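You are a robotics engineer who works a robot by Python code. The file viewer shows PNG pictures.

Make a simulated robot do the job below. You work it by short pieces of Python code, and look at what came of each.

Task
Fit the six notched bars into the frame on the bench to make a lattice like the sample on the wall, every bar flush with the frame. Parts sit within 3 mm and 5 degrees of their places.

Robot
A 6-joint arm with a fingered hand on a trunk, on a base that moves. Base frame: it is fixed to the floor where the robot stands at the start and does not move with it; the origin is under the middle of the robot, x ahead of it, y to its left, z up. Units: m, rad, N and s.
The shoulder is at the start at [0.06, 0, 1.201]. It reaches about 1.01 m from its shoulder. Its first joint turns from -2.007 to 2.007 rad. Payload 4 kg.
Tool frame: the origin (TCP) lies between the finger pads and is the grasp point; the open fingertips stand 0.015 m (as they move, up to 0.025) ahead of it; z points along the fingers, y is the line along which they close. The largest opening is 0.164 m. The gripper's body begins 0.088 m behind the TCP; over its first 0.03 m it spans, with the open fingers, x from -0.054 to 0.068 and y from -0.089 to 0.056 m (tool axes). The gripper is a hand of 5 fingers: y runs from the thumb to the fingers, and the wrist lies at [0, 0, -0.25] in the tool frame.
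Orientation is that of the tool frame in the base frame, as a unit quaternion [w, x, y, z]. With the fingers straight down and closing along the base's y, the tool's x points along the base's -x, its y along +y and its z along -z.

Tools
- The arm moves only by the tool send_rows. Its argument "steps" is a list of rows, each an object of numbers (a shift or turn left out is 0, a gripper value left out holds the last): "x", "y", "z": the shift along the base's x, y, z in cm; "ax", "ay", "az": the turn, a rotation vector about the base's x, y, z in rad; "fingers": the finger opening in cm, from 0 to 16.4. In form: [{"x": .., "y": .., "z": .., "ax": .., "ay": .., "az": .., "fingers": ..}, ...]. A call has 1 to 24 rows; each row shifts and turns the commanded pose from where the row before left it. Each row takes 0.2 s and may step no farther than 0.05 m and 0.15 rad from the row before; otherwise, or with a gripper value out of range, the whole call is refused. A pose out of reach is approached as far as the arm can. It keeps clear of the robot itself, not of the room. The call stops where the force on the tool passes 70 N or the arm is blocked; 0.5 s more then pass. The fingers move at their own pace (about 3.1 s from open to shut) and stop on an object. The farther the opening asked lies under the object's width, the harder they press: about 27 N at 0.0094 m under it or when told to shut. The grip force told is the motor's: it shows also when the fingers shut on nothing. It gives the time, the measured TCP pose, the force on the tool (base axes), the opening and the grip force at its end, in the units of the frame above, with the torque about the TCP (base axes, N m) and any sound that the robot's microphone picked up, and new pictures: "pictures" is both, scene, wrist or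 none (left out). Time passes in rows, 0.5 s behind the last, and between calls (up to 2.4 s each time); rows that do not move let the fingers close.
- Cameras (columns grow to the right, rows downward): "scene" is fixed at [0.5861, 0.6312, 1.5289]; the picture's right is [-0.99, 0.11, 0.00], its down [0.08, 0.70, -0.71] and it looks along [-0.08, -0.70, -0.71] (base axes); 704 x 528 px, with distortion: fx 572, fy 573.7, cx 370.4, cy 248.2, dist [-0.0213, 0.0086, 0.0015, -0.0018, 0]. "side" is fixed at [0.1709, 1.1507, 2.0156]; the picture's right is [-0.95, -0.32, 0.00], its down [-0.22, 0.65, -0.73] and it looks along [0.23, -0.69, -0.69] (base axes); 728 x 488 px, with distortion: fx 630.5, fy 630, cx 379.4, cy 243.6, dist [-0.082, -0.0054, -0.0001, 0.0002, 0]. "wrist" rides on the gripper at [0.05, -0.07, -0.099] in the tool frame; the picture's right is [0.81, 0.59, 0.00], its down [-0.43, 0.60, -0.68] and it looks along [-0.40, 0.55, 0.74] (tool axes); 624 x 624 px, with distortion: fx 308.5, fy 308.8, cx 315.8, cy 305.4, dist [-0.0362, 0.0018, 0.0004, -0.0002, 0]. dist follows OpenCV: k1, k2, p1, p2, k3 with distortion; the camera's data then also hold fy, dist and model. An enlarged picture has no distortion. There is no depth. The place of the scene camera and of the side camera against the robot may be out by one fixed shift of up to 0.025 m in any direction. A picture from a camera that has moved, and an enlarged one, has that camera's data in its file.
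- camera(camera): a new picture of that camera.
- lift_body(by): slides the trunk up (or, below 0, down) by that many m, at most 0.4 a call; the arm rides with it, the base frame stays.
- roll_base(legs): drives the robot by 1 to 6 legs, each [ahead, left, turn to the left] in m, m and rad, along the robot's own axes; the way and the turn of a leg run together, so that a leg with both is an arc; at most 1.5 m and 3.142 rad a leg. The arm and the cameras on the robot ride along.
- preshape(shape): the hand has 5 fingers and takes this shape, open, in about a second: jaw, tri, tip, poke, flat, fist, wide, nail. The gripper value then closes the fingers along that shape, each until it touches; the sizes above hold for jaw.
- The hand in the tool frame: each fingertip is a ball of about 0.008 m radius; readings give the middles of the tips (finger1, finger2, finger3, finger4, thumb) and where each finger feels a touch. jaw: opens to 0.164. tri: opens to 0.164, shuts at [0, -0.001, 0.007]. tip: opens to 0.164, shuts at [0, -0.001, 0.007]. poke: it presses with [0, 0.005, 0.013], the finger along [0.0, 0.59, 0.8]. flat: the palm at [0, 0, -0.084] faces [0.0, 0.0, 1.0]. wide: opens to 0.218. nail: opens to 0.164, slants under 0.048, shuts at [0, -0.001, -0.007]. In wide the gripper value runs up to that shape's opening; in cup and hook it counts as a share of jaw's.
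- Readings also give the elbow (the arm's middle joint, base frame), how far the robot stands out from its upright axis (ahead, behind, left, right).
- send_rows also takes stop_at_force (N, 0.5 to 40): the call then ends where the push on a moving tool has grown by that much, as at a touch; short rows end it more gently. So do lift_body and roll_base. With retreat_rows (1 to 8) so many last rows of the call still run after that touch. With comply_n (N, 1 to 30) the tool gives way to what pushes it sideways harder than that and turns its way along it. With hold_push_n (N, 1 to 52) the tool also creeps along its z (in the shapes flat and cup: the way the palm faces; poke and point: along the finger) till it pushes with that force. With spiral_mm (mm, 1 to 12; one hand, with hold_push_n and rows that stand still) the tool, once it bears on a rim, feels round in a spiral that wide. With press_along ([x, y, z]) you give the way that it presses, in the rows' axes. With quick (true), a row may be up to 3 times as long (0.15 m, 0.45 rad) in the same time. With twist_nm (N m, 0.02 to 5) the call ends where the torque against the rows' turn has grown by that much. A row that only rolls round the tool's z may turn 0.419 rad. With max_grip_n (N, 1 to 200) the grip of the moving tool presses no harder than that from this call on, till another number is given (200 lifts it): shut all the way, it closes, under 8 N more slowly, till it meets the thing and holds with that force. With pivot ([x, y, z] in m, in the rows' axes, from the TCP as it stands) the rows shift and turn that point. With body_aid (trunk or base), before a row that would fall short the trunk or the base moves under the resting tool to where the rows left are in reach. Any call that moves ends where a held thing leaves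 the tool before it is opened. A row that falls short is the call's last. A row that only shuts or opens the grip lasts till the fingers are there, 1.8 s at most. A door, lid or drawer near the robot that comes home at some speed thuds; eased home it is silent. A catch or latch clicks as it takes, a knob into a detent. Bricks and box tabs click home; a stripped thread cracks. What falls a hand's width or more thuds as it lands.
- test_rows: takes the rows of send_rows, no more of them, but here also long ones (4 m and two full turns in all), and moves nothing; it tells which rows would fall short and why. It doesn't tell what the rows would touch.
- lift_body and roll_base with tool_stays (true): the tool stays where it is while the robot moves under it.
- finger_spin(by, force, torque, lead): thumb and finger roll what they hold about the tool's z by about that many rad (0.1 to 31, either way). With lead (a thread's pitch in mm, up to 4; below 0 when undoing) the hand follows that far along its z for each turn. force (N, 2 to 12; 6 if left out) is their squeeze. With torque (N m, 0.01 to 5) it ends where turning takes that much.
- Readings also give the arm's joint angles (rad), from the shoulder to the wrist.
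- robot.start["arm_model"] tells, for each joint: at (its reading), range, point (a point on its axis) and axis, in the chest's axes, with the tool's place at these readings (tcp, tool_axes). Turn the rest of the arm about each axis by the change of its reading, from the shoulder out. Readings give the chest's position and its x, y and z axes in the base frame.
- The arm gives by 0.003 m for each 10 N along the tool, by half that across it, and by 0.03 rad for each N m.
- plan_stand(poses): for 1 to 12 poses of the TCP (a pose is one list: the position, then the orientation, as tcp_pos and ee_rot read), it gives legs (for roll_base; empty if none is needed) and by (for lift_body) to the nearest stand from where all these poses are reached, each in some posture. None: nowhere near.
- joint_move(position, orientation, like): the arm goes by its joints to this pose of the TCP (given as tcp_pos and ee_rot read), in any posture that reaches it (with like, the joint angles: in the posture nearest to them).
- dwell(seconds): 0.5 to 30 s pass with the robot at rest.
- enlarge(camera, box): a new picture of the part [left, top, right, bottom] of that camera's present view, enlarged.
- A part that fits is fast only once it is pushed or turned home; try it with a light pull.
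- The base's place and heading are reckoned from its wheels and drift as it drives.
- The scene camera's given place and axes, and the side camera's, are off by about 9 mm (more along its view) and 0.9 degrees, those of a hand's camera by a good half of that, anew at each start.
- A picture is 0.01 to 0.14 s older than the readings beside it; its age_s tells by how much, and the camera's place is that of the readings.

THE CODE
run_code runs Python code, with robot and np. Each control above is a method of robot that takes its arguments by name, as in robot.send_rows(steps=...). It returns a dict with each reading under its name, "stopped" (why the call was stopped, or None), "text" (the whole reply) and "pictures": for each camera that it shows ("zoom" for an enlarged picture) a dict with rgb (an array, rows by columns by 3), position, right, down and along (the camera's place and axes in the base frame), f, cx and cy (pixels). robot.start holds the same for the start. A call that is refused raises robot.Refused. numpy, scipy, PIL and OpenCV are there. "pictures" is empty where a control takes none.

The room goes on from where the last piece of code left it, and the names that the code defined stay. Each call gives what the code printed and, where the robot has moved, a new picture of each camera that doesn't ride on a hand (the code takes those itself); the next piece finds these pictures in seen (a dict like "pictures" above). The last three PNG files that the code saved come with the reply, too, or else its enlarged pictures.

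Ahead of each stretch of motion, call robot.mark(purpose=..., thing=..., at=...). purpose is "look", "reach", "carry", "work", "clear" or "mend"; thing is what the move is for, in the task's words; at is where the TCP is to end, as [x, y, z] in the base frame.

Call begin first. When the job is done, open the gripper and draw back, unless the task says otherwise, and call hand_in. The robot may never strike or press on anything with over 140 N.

Request:
begin()

```text
The code runs in /workdir/runs/start0.
t: 0.0
tcp_pos: [0.3745, -0.3203, 1.0861]
ee_rot: [0.001, 0.0, 1.0, 0.0]
wrist_force: [-0.2, 1.2, -0.2]
wrist_torque: [-0.01, -0.03, 0.03]
finger_gap: 0.1641
grasp_force: 0.2
shape: jaw
fingertips: [[0.0854, -0.0283, 0.0073], [0.0527, 0.0729, 0.0061], [-0.053, 0.0728, 0.0075], [-0.086, -0.0281, 0.0063], [0.0003, -0.0896, 0.007]]
joint angles: [0.796, 0.169, 0.0, 2.028, 0.0, 0.944, -2.367]
elbow: [0.1299, -0.068, 1.5439]
trunk travel left (down, up): [-0.729, 0.261]
robot x, y, heading: [0.002, 0.0018, 0.005]
stands out: [0.471, 0.308, 0.308, 0.419]
chest position: [0.0001, 0.0001, 1.1999]
chest axes: [[1.0, 0.0, -0.0007], [0.0, 1.0, 0.0002], [0.0007, -0.0002, 1.0]]
at 0 s; pictures: scene, side
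```

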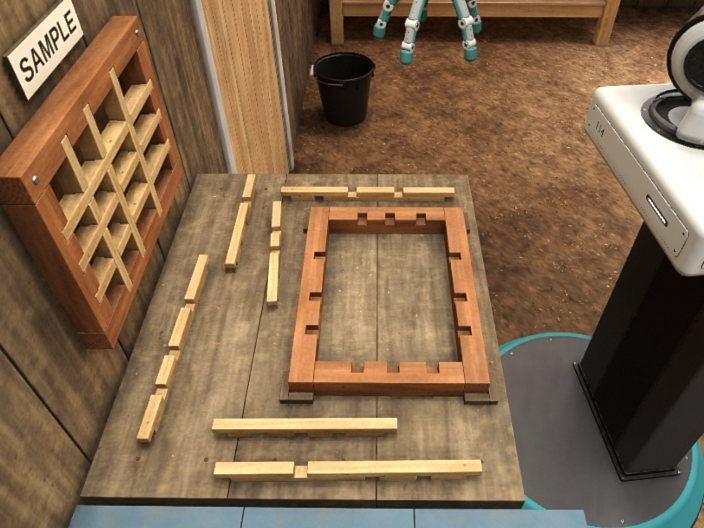

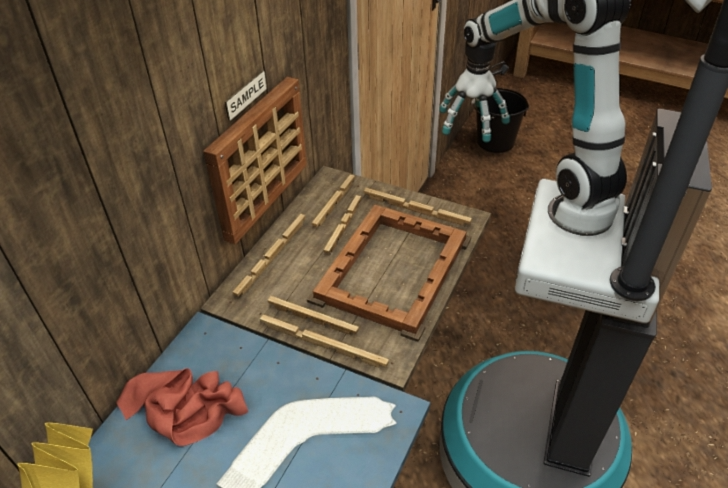

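```python
import numpy as np, cv2, json
from PIL import Image
print(robot.start.keys())
print(robot.start['arm_model'])
for k,v in robot.start['pictures'].items():
    print(k,{a:(b if a!='rgb' else b.shape) for a,b in v.items()})
Z={}
def zoom(name,cam,box):
    r=robot.enlarge(camera=cam,box=box)
    p=r['pictures']['zoom']; Z[name]=p
    Image.fromarray(p['rgb']).save(name+'.png')
    print(name,{a:(b if a!='rgb' else b.shape) for a,b in p.items()})
    return p
zoom('s_sample','scene',[0,0,220,360])
zoom('s_frame','scene',[260,170,520,420])
zoom('s_bars','scene',[190,380,510,510])
```

```text
dict_keys(['stopped', 'text', 't', 'tcp_pos', 'ee_rot', 'wrist_force', 'wrist_torque', 'finger_gap', 'grasp_force', 'shape', 'fingertips', 'joint angles', 'elbow', 'trunk travel left (down, up)', 'robot x, y, heading', 'stands out', 'chest position', 'chest axes', 'pictures', 'arm_model'])
{'at': [0.79587, 0.16947, 0.0, 2.0272, 0.00017, 0.94492, -2.36702], 'range': [[-1.95477, 1.95477], [-0.31416, 2.70526], [0.0, 0.0], [0.03491, 2.56563], [-2.86234, 2.86234], [-1.41372, 1.41372], [-3.00197, 3.00197]], 'point': [[0.0593, 0.0002, -0.0996], [0.0592, 0.0002, 0.0004], [0.0716, -0.0125, 0.1047], [0.1275, -0.0697, 0.3416], [0.2168, -0.1609, 0.2974], [0.3728, -0.3201, 0.1365], [0.3729, -0.3201, 0.0665]], 'axis': [[0.0007, -0.0002, -1.0], [0.7145, 0.6997, 0.0003], [0.0, 0.0, 0.0], [0.7145, 0.6997, 0.0003], [0.5674, -0.5791, -0.5854], [0.7145, 0.6996, 0.0005], [0.0007, -0.0001, -1.0]], 'slides': [False, False, False, False, False, False, False], 'tcp': [0.373, -0.3201, -0.1135], 'tool_axes': [[-1.0, -0.0003, -0.0007], [-0.0003, 1.0, -0.0001], [0.0007, -0.0001, -1.0]]}
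scene {'position': array([0.5861, 0.6312, 1.5289]), 'right': array([-0.994 ,  0.1095,  0.    ]), 'down': array([ 0.0776,  0.7041, -0.7059]), 'along': array([-0.0773, -0.7016, -0.7083]), 'f': 572.0, 'cx': 370.4, 'cy': 248.2, 'fy': 573.7, 'dist': array([-0.0213,  0.0086,  0.0015, -0.0018,  0.    ]), 'model': 'radial', 'age_s': 0.084, 'rgb': (528, 704, 3)}
wrist {'position': array([ 0.3234, -0.3886,  1.1851]), 'right': array([-0.8096,  0.587 ,  0.0025]), 'down': array([0.4332, 0.5946, 0.6773]), 'along': array([ 0.396 ,  0.5495, -0.7357]), 'f': 308.5, 'cx': 315.8, 'cy': 305.4, 'fy': 308.8, 'dist': array([-0.0362,  0.0018,  0.0004, -0.0002,  0.    ]), 'model': 'radial', 'age_s': 0.032, 'rgb': (624, 624, 3)}
side {'position': array([0.1709, 1.1507, 2.0156]), 'right': array([-0.9483, -0.3173,  0.    ]), 'down': array([-0.2182,  0.6521, -0.7261]), 'along': array([ 0.2304, -0.6885, -0.6876]), 'f': 630.5, 'cx': 379.4, 'cy': 243.6, 'fy': 630.0, 'dist': array([-0.082 , -0.0054, -0.0001,  0.0002,  0.    ]), 'model': 'radial', 'age_s': 0.068, 'rgb': (488, 728, 3)}
s_sample {'position': array([0.5861, 0.6312, 1.5289]), 'right': array([-0.994 ,  0.1095,  0.    ]), 'down': array([ 0.0776,  0.7041, -0.7059]), 'along': array([-0.0773, -0.7016, -0.7083]), 'f': 829.5, 'cx': 553.5, 'cy': 362.8, 'age_s': 0.084, 'rgb': (525, 704, 3)}
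s_frame {'position': array([0.5861, 0.6312, 1.5289]), 'right': array([-0.994 ,  0.1095,  0.    ]), 'down': array([ 0.0776,  0.7041, -0.7059]), 'along': array([-0.0773, -0.7016, -0.7083]), 'f': 1201.0, 'cx': 310.1, 'cy': 164.2, 'age_s': 0.084, 'rgb': (525, 704, 3)}
s_bars {'position': array([0.5861, 0.6312, 1.5289]), 'right': array([-0.994 ,  0.1095,  0.    ]), 'down': array([ 0.0776,  0.7041, -0.7059]), 'along': array([-0.0773, -0.7016, -0.7083]), 'f': 1253.8, 'cx': 395.8, 'cy': -99.1, 'age_s': 0.084, 'rgb': (525, 704, 3)}
at 0 s; pictures: s_sample.png, s_frame.png, s_bars.png
```

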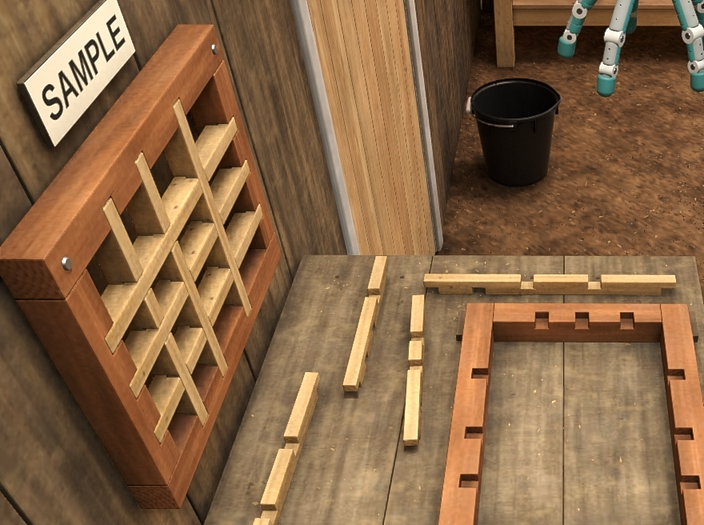

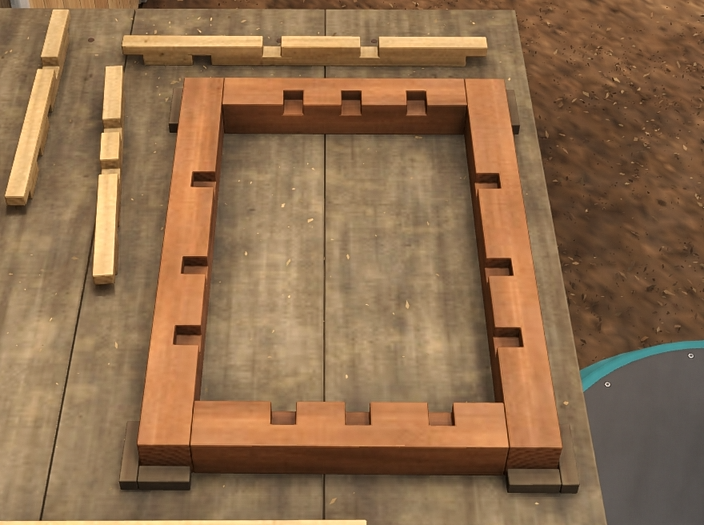

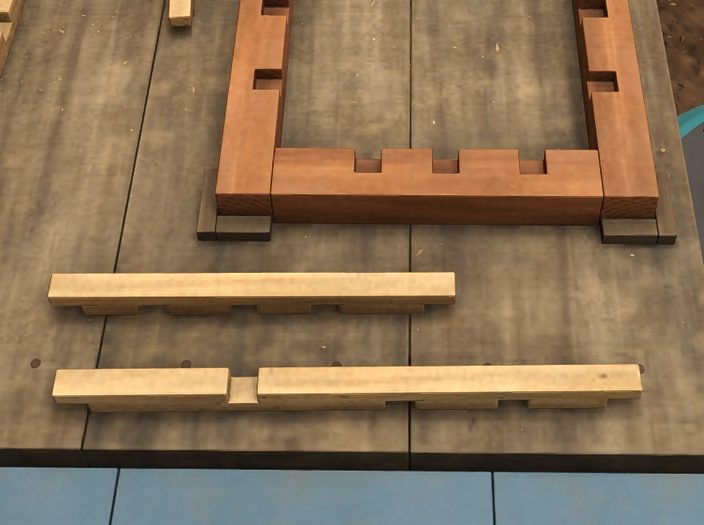

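```python
zoom('s_A','scene',[270,160,470,230])
zoom('s_BC','scene',[200,165,320,315])
zoom('s_D','scene',[120,240,230,455])
```

```text
s_A {'position': array([0.5861, 0.6312, 1.5289]), 'right': array([-0.994 ,  0.1095,  0.    ]), 'down': array([ 0.0776,  0.7041, -0.7059]), 'along': array([-0.0773, -0.7016, -0.7083]), 'f': 2010.2, 'cx': 352.9, 'cy': 449.0, 'age_s': 0.084, 'rgb': (525, 704, 3)}
s_BC {'position': array([0.5861, 0.6312, 1.5289]), 'right': array([-0.994 ,  0.1095,  0.    ]), 'down': array([ 0.0776,  0.7041, -0.7059]), 'along': array([-0.0773, -0.7016, -0.7083]), 'f': 2004.6, 'cx': 739.1, 'cy': 291.5, 'age_s': 0.084, 'rgb': (525, 704, 3)}
s_D {'position': array([0.5861, 0.6312, 1.5289]), 'right': array([-0.994 ,  0.1095,  0.    ]), 'down': array([ 0.0776,  0.7041, -0.7059]), 'along': array([-0.0773, -0.7016, -0.7083]), 'f': 1396.9, 'cx': 829.7, 'cy': 20.2, 'age_s': 0.084, 'rgb': (525, 704, 3)}
at 0 s; pictures: s_A.png, s_BC.png, s_D.png
```

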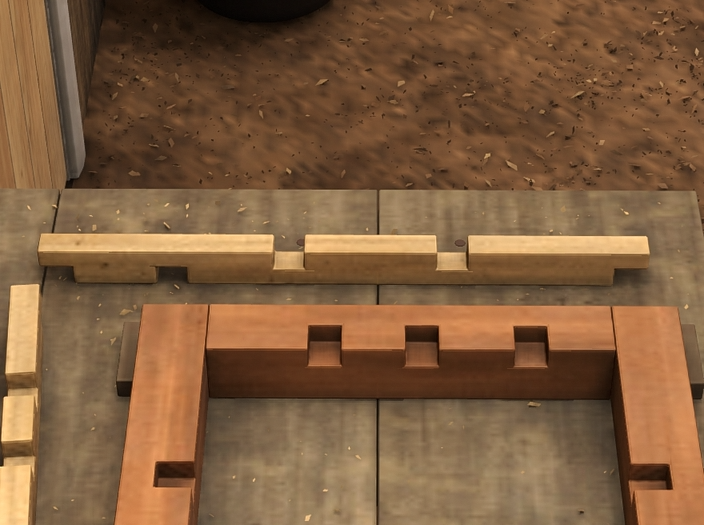

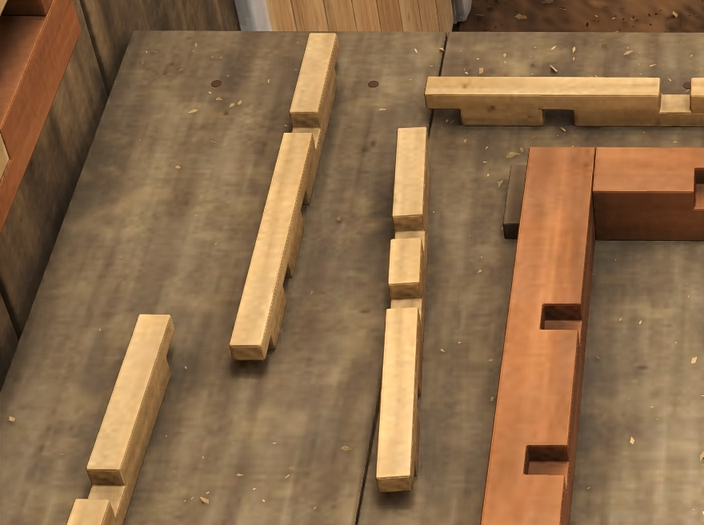

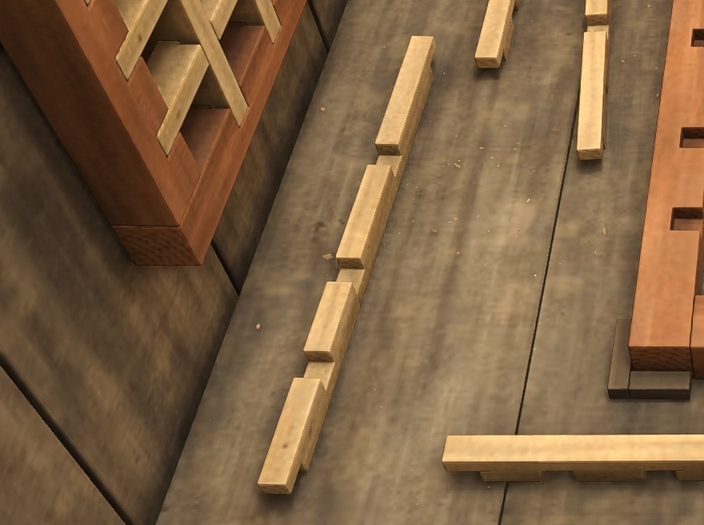

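```python
zoom('d_BC','side',[290,165,390,260])
zoom('d_D','side',[220,205,320,305])
Image.fromarray(robot.start['pictures']['wrist']['rgb']).save('w0.png')
```

```text
d_BC {'position': array([0.1709, 1.1507, 2.0156]), 'right': array([-0.9483, -0.3173,  0.    ]), 'down': array([-0.2182,  0.6521, -0.7261]), 'along': array([ 0.2304, -0.6885, -0.6876]), 'f': 3211.0, 'cx': 565.2, 'cy': 401.6, 'age_s': 0.068, 'rgb': (485, 728, 3)}
d_D {'position': array([0.1709, 1.1507, 2.0156]), 'right': array([-0.9483, -0.3173,  0.    ]), 'down': array([-0.2182,  0.6521, -0.7261]), 'along': array([ 0.2304, -0.6885, -0.6876]), 'f': 3039.2, 'cx': 893.7, 'cy': 187.2, 'age_s': 0.068, 'rgb': (485, 728, 3)}
at 0 s; pictures: d_BC.png, d_D.png, w0.png
```

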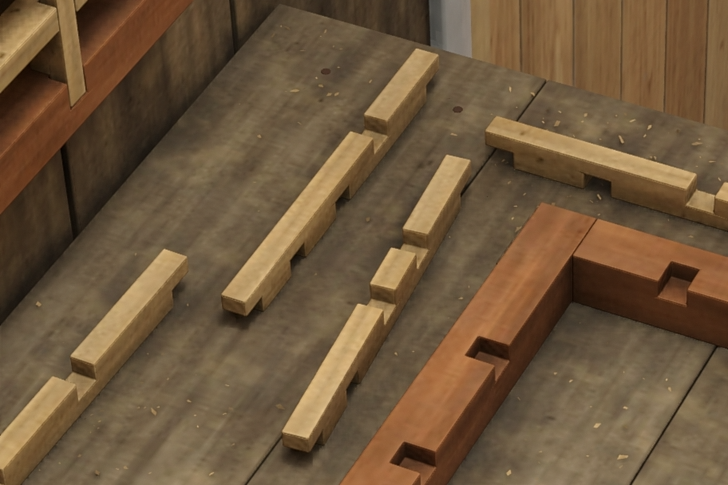

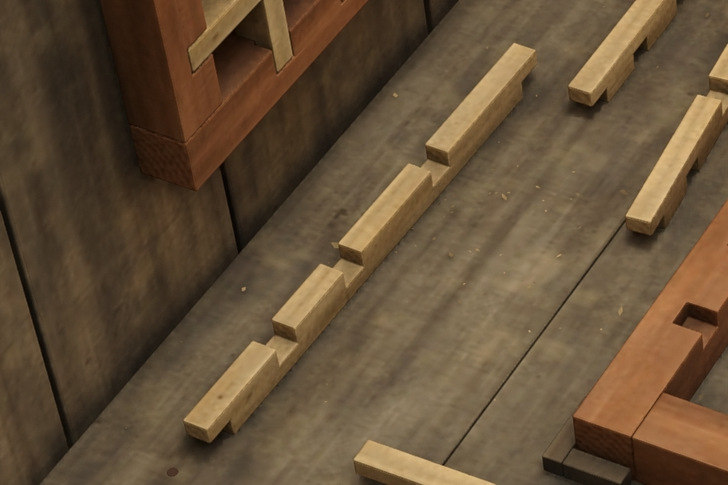

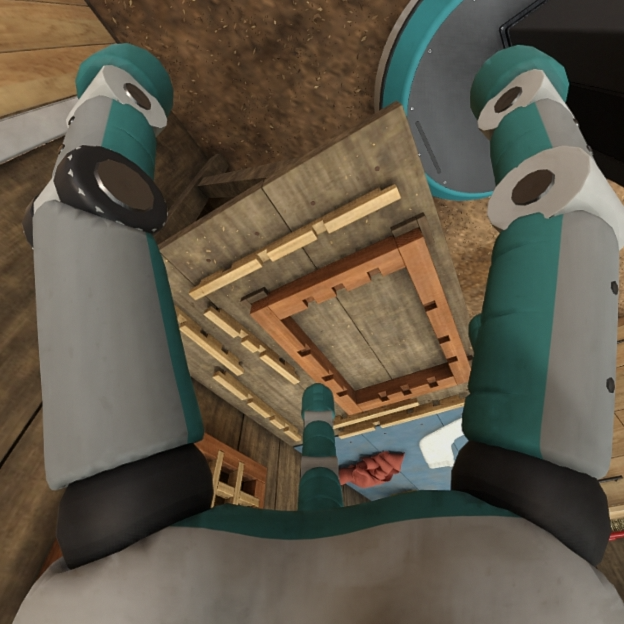

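```python
import pickle,time
def mosaic(cam,box,scale,full,tile=None):
    # full: dict of camera's plain picture
    H,W=full['rgb'].shape[:2]
    tw,th=W/scale,H/scale
    f=full['f']*scale
    l,t,r,b=box
    cx=(full['cx']-l)*scale; cy=(full['cy']-t)*scale
    OW,OH=int((r-l)*scale),int((b-t)*scale)
    acc=np.zeros((OH,OW,3),np.float32); wt=np.zeros((OH,OW),np.float32)
    nx=int(np.ceil((r-l-tw)/(tw*0.85)))+1; ny=int(np.ceil((b-t-th)/(th*0.85)))+1
    for x in np.linspace(l,max(l,r-tw),nx):
        for y in np.linspace(t,max(t,b-th),ny):
            p=robot.enlarge(camera=cam,box=[int(x),int(y),int(min(W,x+tw)),int(min(H,y+th))])['pictures']['zoom']
            s=f/p['f']
            M=np.array([[s,0,cx-s*p['cx']],[0,s,cy-s*p['cy']]])
            h,w=p['rgb'].shape[:2]
            ww=np.minimum.outer(np.minimum(np.arange(h),np.arange(h)[::-1]),np.minimum(np.arange(w),np.arange(w)[::-1])).astype(np.float32)
            ww=np.clip(ww-2,0,20)
            wi=cv2.warpAffine(ww,M,(OW,OH))
            acc+=cv2.warpAffine(p['rgb'].astype(np.float32),M,(OW,OH),flags=cv2.INTER_CUBIC)*wi[...,None]; wt+=wi
    img=np.clip(acc/np.maximum(wt,1e-6)[...,None],0,255).astype(np.uint8)
    return dict(rgb=img,f=f,cx=cx,cy=cy,position=p['position'],right=p['right'],down=p['down'],along=p['along'])
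t0=time.time()
P0=robot.start['pictures']
MS=mosaic('scene',[70,160,540,515],5,P0['scene']); print(time.time()-t0)
MD=mosaic('side',[190,155,500,395],6,P0['side']); print(time.time()-t0)
MW=mosaic('wrist',[150,90,490,460],5,P0['wrist']); print(time.time()-t0)
for n,m in (('MS',MS),('MD',MD),('MW',MW)):
    Image.fromarray(m['rgb']).save(n+'.png'); print(m['rgb'].shape,m['f'],m['cx'],m['cy'])
```

```text
30.048052072525024
51.22233176231384
79.58762788772583
(1775, 2350, 3) 2860.0 1502.0 440.99999999999994
(1440, 1860, 3) 3783.0 1136.3999999999999 531.5999999999999
(1850, 1700, 3) 1542.5 829.0 1077.0
at 0 s; pictures: MD.png, MW.png
```

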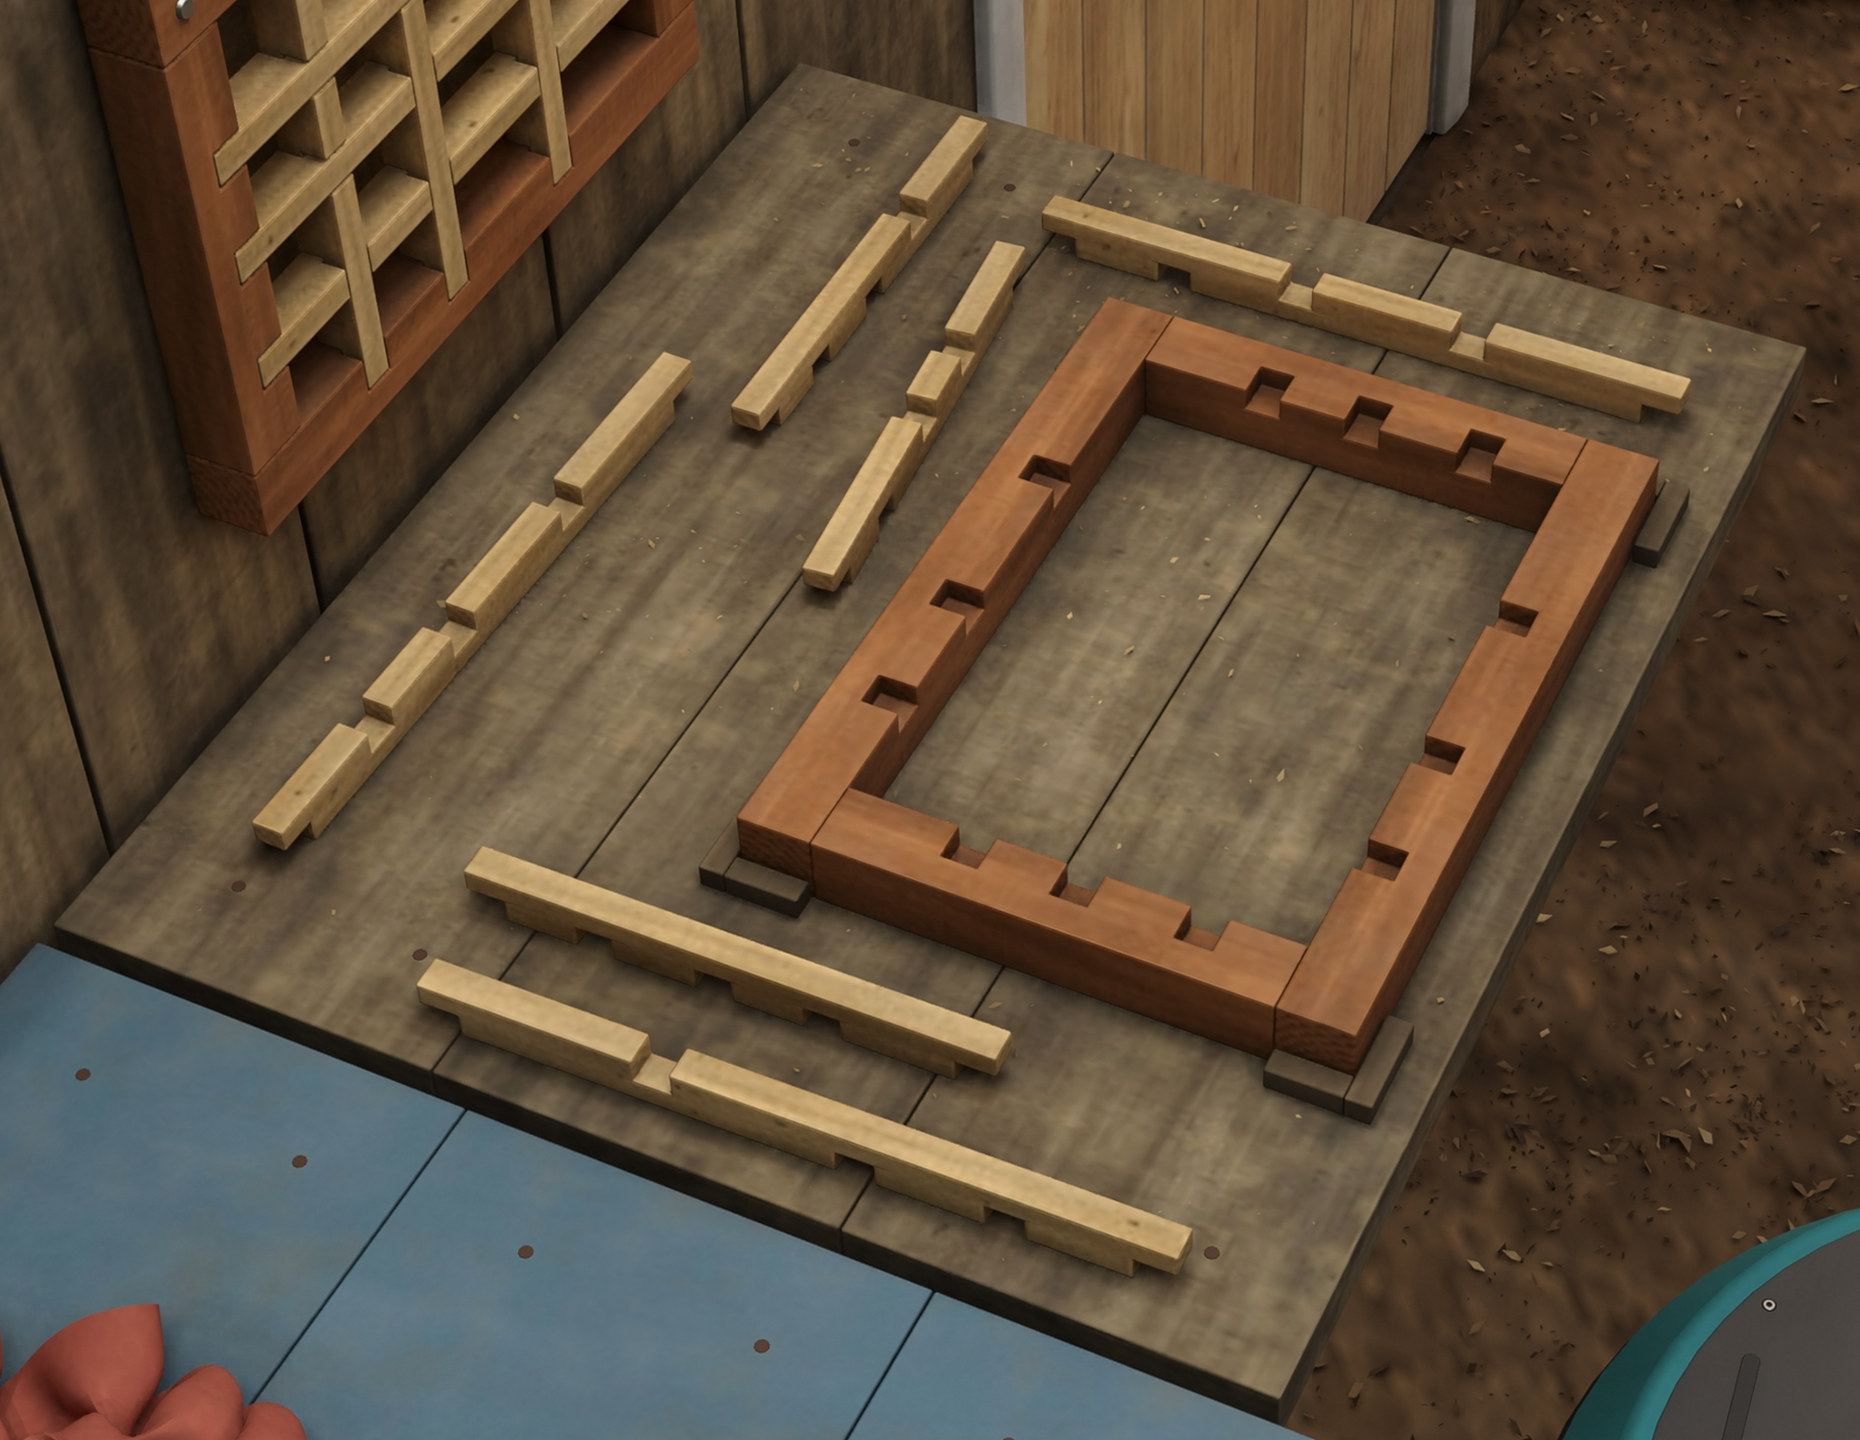

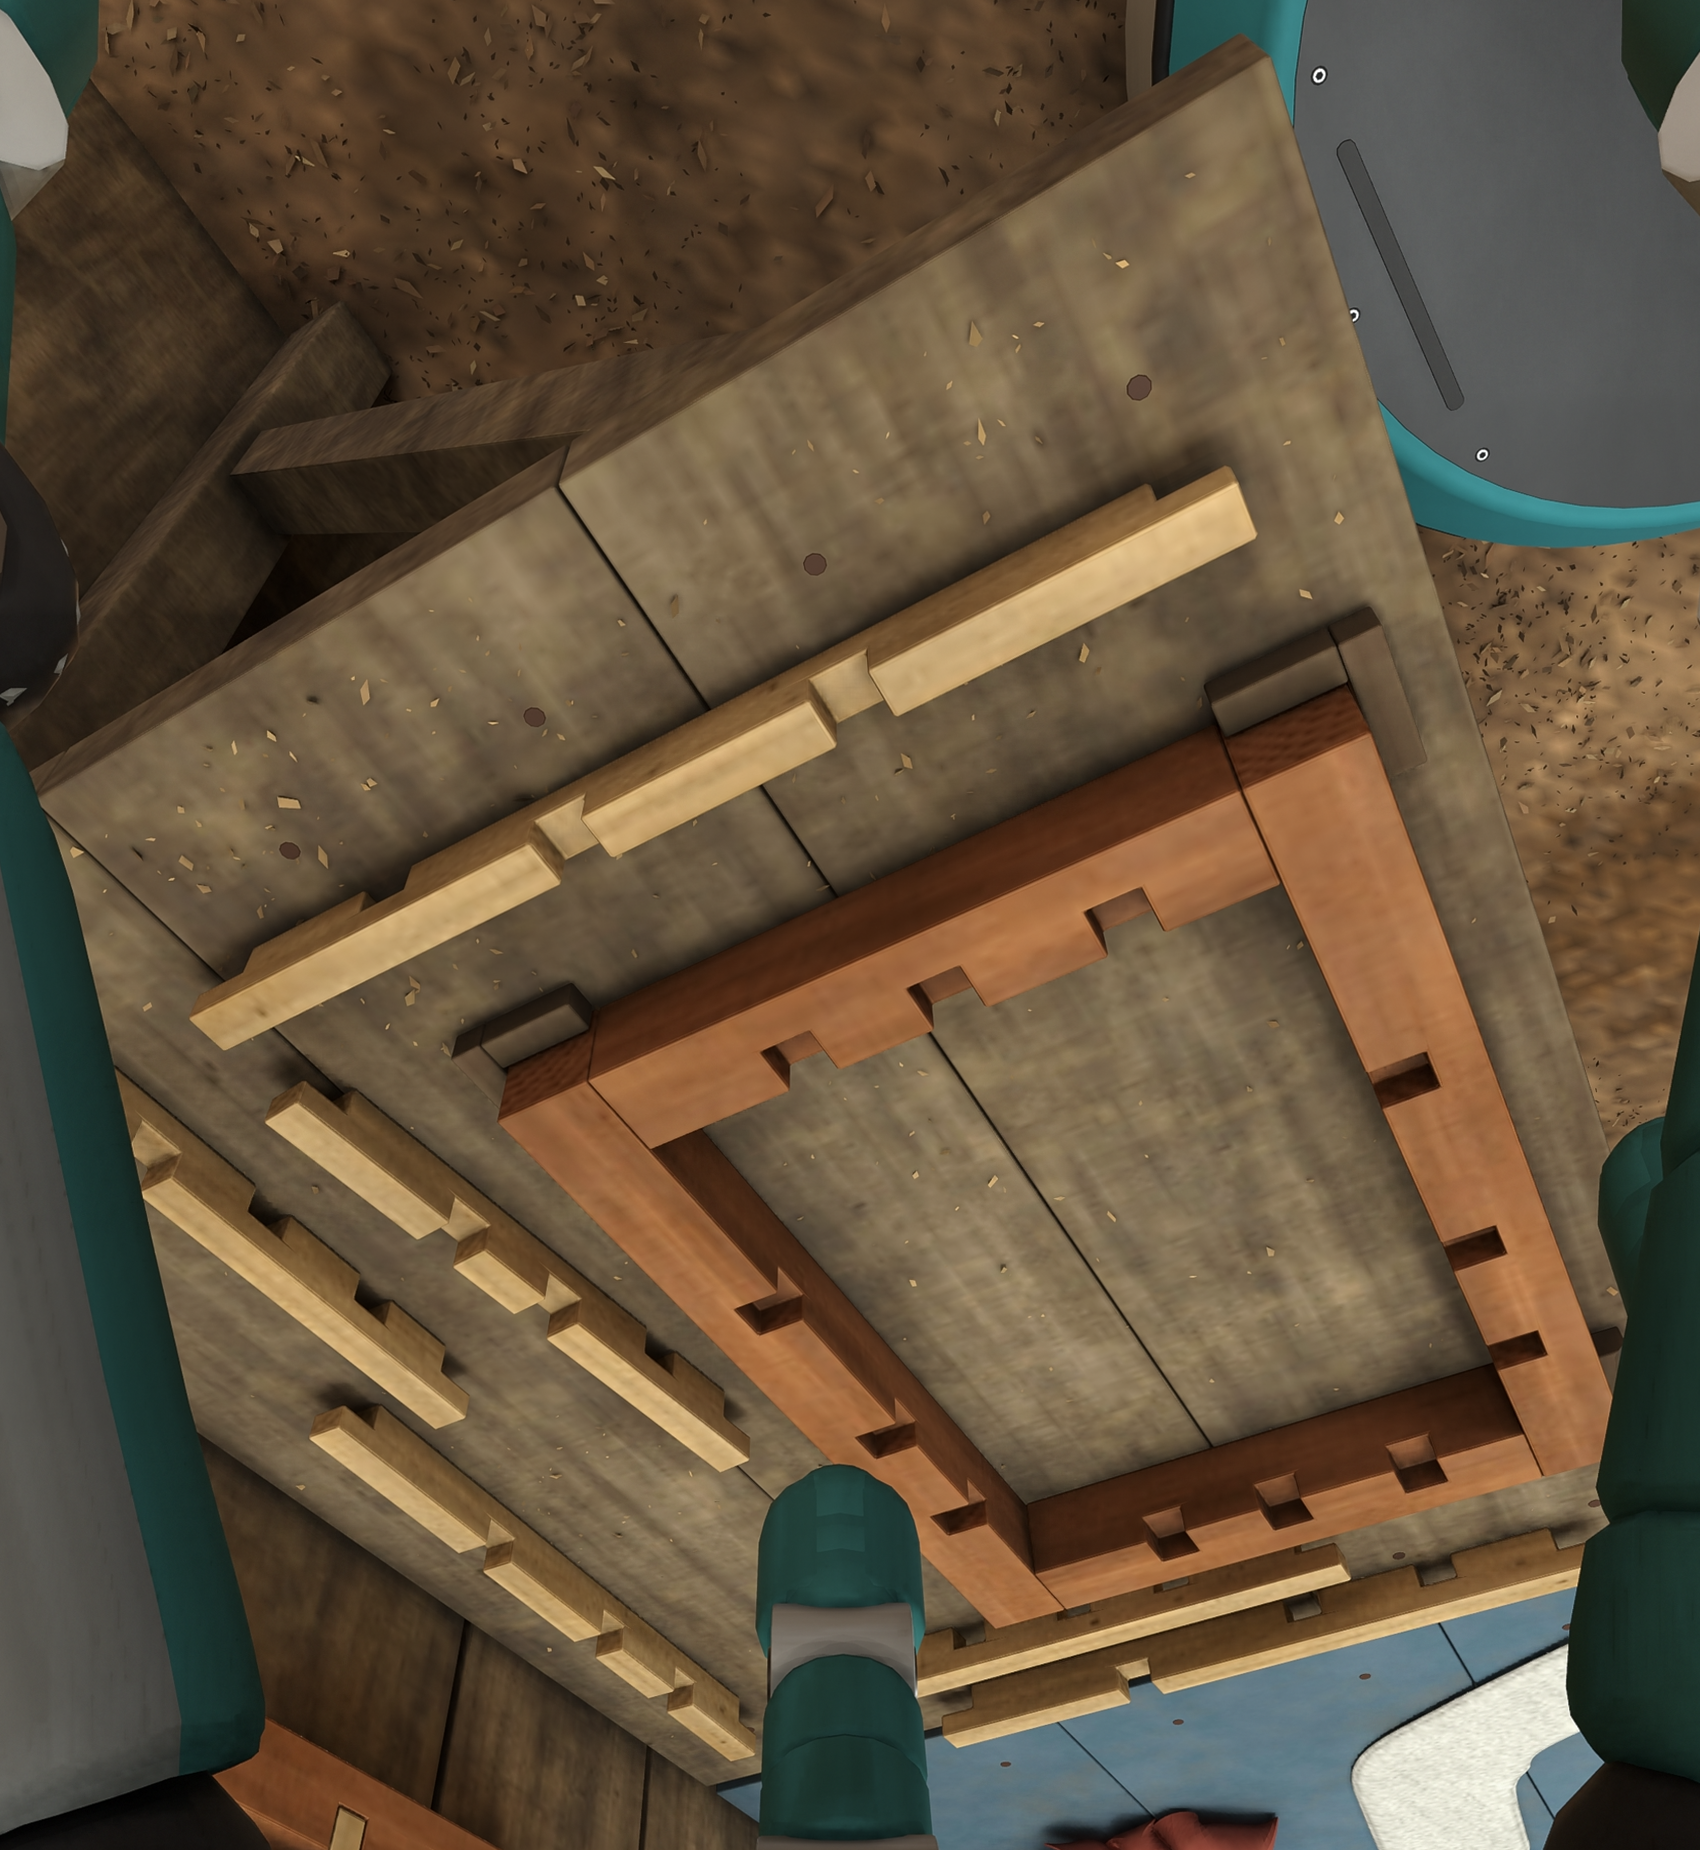

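View /workdir/runs/start0/MS.png

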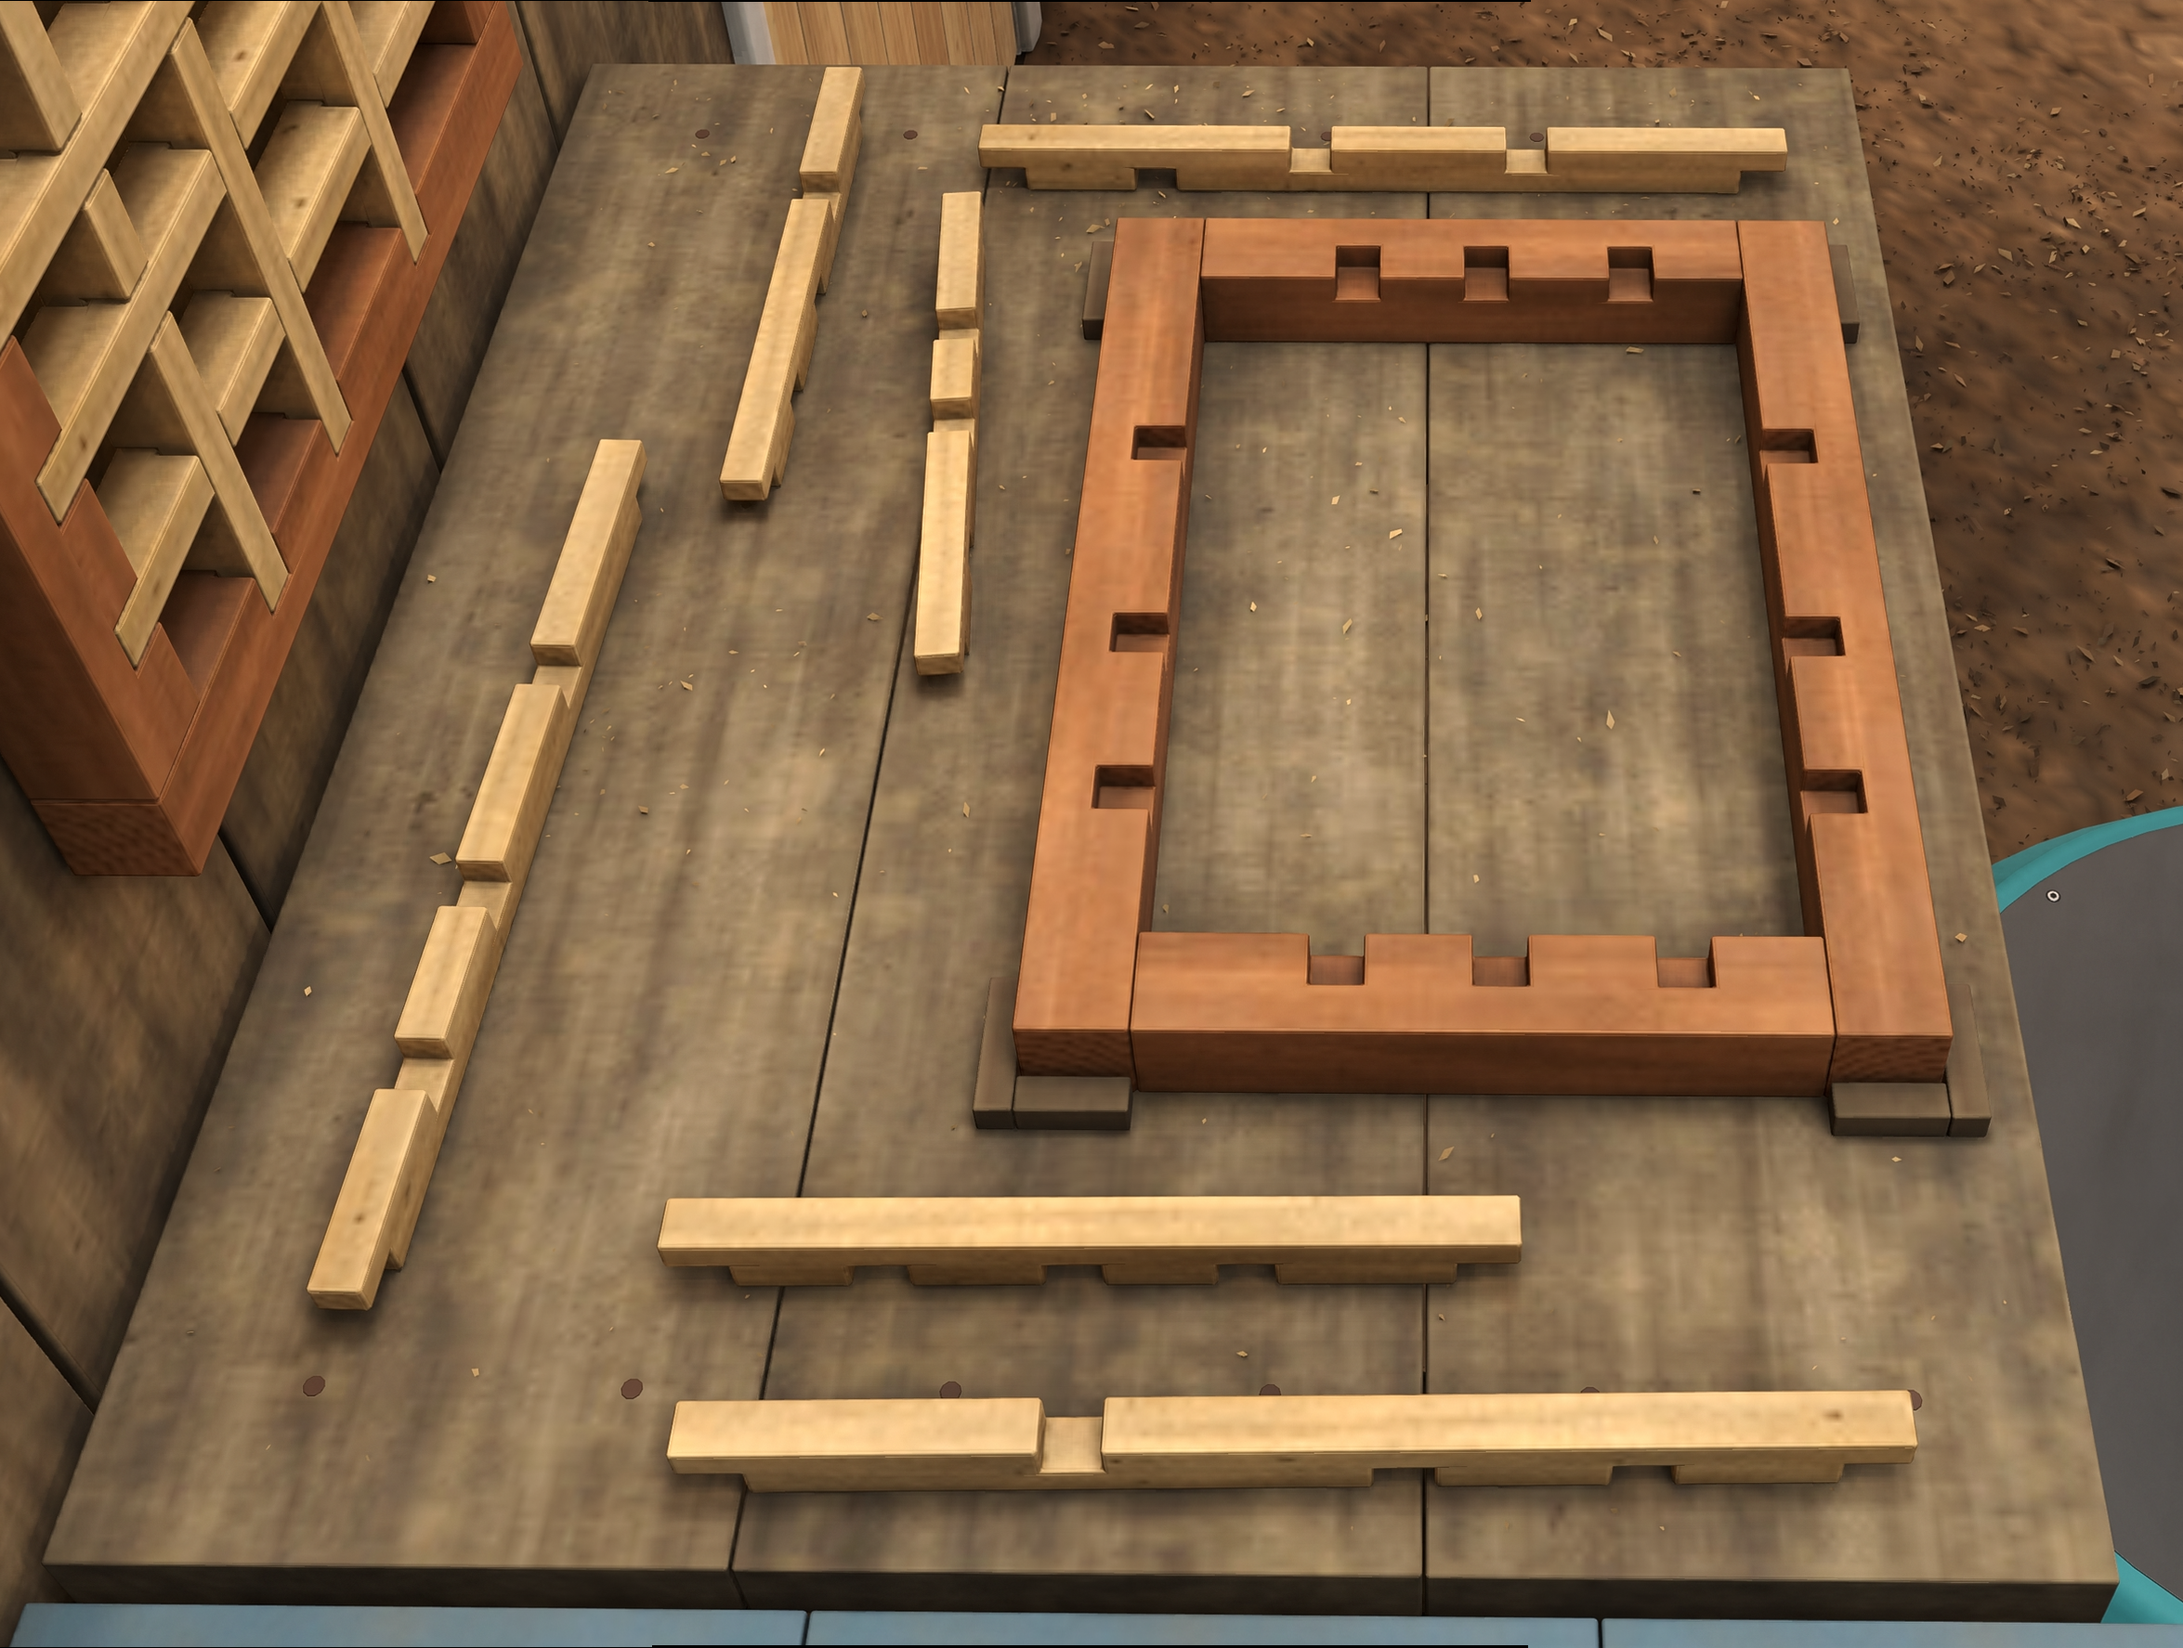

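```python
from scipy.optimize import least_squares
from scipy.spatial.transform import Rotation as Rot
pickle.dump((MS,MD,MW),open('mos0.pkl','wb'))
def camR(c):
    R=np.array([c['right'],c['down'],c['along']],float).T
    u,s,vt=np.linalg.svd(R); return u@vt
def adj(c,d):
    R=Rot.from_rotvec(d[3:6]).as_matrix()@camR(c)
    o=dict(c); o['position']=np.array(c['position'])+d[:3]; o['right'],o['down'],o['along']=R.T; return o
def proj(c,P):
    P=np.atleast_2d(P); R=np.array([c['right'],c['down'],c['along']]).T
    q=(P-c['position'])@R
    return np.c_[c['f']*q[:,0]/q[:,2]+c['cx'],c['f']*q[:,1]/q[:,2]+c['cy']]
def ray(c,uv):
    d=np.array(c['right'])*(uv[0]-c['cx'])/c['f']+np.array(c['down'])*(uv[1]-c['cy'])/c['f']+np.array(c['along']); return d/np.linalg.norm(d)
def onz(c,uv,z):
    d=ray(c,uv); return c['position']+d*(z-c['position'][2])/d[2]
def tri(obs):
    A=np.zeros((3,3));b=np.zeros(3)
    for c,uv in obs:
        d=ray(c,uv);M=np.eye(3)-np.outer(d,d);A+=M;b+=M@c['position']
    return np.linalg.solve(A,b)
k=2350/2212
pts={
'P1':((1132,221),(1109,298),(499,1118)),'P2':((1849,225),(1659,461),(1369,733)),'P3':((1978,1051),(1358,1036),None),'P4':((1027,1043),(738,820),(996,1627)),
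'Q1':((1217,281),(1146,359),(651,1148)),'Q2':((1765,283),(1563,485),(1280,884)),'Q3':((1848,950),(1306,947),(1524,1434)),'Q4':((1154,945),(850,788),(1034,1572)),
'N1':((711,135),(853,143),None),'N2':((922,136),(1009,187),None),'N3':((318,1405),(238,886),None),'N4':((640,1408),(419,955),None),'N5':((1557,139),None,(815,564)),
'T1':((1872,69),(1805,348),(1269,57)),'T2':((2147,1604),(1281,1400),None),'T3':((44,1584),(55,925),None),
'A1':((995,127),(1054,197),(191,1018)),'A2':((1809,130),(1691,380),(1239,484)),'A3':((1811,156),(1680,400),(1257,536)),'A4':((991,153),(1042,214),(224,1050)),
'C1':((956,195),(996,241),(266,1118)),'C3':((973,664),(833,575),(749,1456)),'C4':((926,665),(803,570),(722,1470)),
'B1':((836,68),(961,116),None),'B3':((774,488),(759,414),(467,1416)),'B4':((729,487),(731,405),(442,1429)),
'D1':((609,446),(664,352),(310,1436)),'D3':((374,1311),(281,836),None),'D4':((311,1308),(252,824),(733,1761)),
'E1':((676,1216),(481,847),None),'E2':((1540,1212),(1012,1032),(1350,1566)),'E4':((667,1264),(464,872),None),
'F1':((685,1421),(436,959),None),'F2':((1937,1410),(1193,1229),None),'F4':((676,1477),(417,984),(957,1747)),
}
cams0=[MS,MD,MW]
obs={n:[(i,np.array(uv)*(k if i==0 else 1)) for i,uv in enumerate(v) if uv] for n,v in pts.items()}
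names=list(obs)
X0=np.array([tri([(cams0[i],uv) for i,uv in obs[n]]) for n in names])
def res(x):
    sh=x[18:21]
    cs=[adj(cams0[i],x[6*i:6*i+6]+(np.r_[sh,0,0,0] if i<2 else 0)) for i in range(3)]
    X=x[21:].reshape(-1,3); r=[]
    for n,P in zip(names,X):
        for i,uv in obs[n]: r+=list((proj(cs[i],P)[0]-uv)/1.5)
    for i in range(3):
        s=1 if i<2 else .55
        r+=list(x[6*i:6*i+3]/(0.006*s))+list(x[6*i+3:6*i+6]/(0.009*s))
    r+=list(sh/0.012)
    zt=[X[names.index(n),2] for n in names if n[0] in 'PQ']; r+=list((zt-np.mean(zt))/0.0003)
    zt=[X[names.index(n),2] for n in names if n[0] in 'N']; r+=list((zt-np.mean(zt))/0.0003)
    return np.array(r)
s=least_squares(res,np.r_[np.zeros(21),X0.ravel()],loss='soft_l1')
np.set_printoptions(precision=4,suppress=True,linewidth=160)
print(s.x[:21].reshape(-1,3),np.sqrt(np.mean(s.fun**2)))
X=dict(zip(names,s.x[21:].reshape(-1,3)))
for n in names: print(n,X[n])
dS=s.x[0:6]+np.r_[s.x[18:21],0,0,0]; dD=s.x[6:12]+np.r_[s.x[18:21],0,0,0]; dW=s.x[12:18]
cS,cD,cW=adj(MS,dS),adj(MD,dD),adj(MW,dW)
for a,b in [('P1','P2'),('P2','P3'),('Q1','Q2'),('Q2','Q3'),('A1','A2'),('A2','A3'),('C1','C4'),('D1','D4'),('E1','E2'),('F1','F2')]: print(a,b,np.linalg.norm(X[a]-X[b]))
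```

```text
[[-0.0004  0.0015 -0.0033]
 [-0.0037 -0.0031  0.0044]
 [-0.0011 -0.0017  0.0026]
 [ 0.0065  0.001  -0.0103]
 [ 0.0004  0.0001  0.0001]
 [-0.0039  0.0037 -0.001 ]
 [-0.0067 -0.0009 -0.002 ]] 0.5546202567211651
P1 [ 0.6063 -0.1758  0.8333]
P2 [ 0.329  -0.1433  0.8333]
P3 [0.3715 0.2235 0.8333]
P4 [0.6492 0.1913 0.8334]
Q1 [ 0.5756 -0.1376  0.8334]
Q2 [ 0.3677 -0.1135  0.8334]
Q3 [0.4025 0.1854 0.8334]
Q4 [0.6108 0.1608 0.8333]
N1 [ 0.7853 -0.2928  0.7983]
N2 [ 0.6957 -0.2826  0.7983]
N3 [0.8503 0.264  0.7983]
N4 [0.7607 0.2745 0.7983]
N5 [ 0.4268 -0.251   0.7982]
T1 [ 0.2829 -0.2841  0.7979]
T2 [0.3587 0.3709 0.7969]
T3 [0.9137 0.3069 0.7986]
A1 [ 0.6618 -0.2555  0.8214]
A2 [ 0.3279 -0.2162  0.822 ]
A3 [ 0.33   -0.2015  0.8207]
A4 [ 0.6638 -0.2407  0.8209]
C1 [ 0.6773 -0.2135  0.8213]
C3 [0.6686 0.0323 0.8206]
C4 [0.6836 0.0326 0.8214]
B1 [ 0.7299 -0.3066  0.8188]
B3 [ 0.7407 -0.0573  0.8217]
B4 [ 0.7556 -0.058   0.8227]
D1 [ 0.8016 -0.085   0.8217]
D3 [0.8298 0.252  0.8252]
D4 [0.848  0.2478 0.8227]
E1 [0.7501 0.23   0.8221]
E2 [0.5053 0.2554 0.8227]
E4 [0.7516 0.2439 0.8207]
F1 [0.7427 0.2904 0.8204]
F2 [0.4077 0.3248 0.8235]
F4 [0.7434 0.3062 0.8221]
P1 P2 0.27925833117267346
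P2 P3 0.36926221650373864
Q1 Q2 0.20931316882181392
Q2 Q3 0.3008590241765281
A1 A2 0.33622827602236666
A2 A3 0.014936623030294964
C1 C4 0.2461518738792598
D1 D4 0.33610862797516766
E1 E2 0.24611366254525313
F1 F2 0.33674124241201125
at 0 s; pictures: none, as the robot has not moved
```

```python
def crop(m,box,s=3,name='c.png'):
    l,t,r,b=box
    im=cv2.resize(m['rgb'][t:b,l:r],None,fx=s,fy=s,interpolation=cv2.INTER_CUBIC); 
    if name: Image.fromarray(im).save(name)
    return im
crop(MS,(1050,1460,1600,1640),3,'c1.png'); 
crop(MW,(740,560,1240,1100),3,'c2.png')
p=mosaic('scene',[0,10,200,360],5,P0['scene']); Image.fromarray(p['rgb']).save('c3.png'); MSample=p
```

```text
at 0 s; pictures: c1.png, c2.png, c3.png
```

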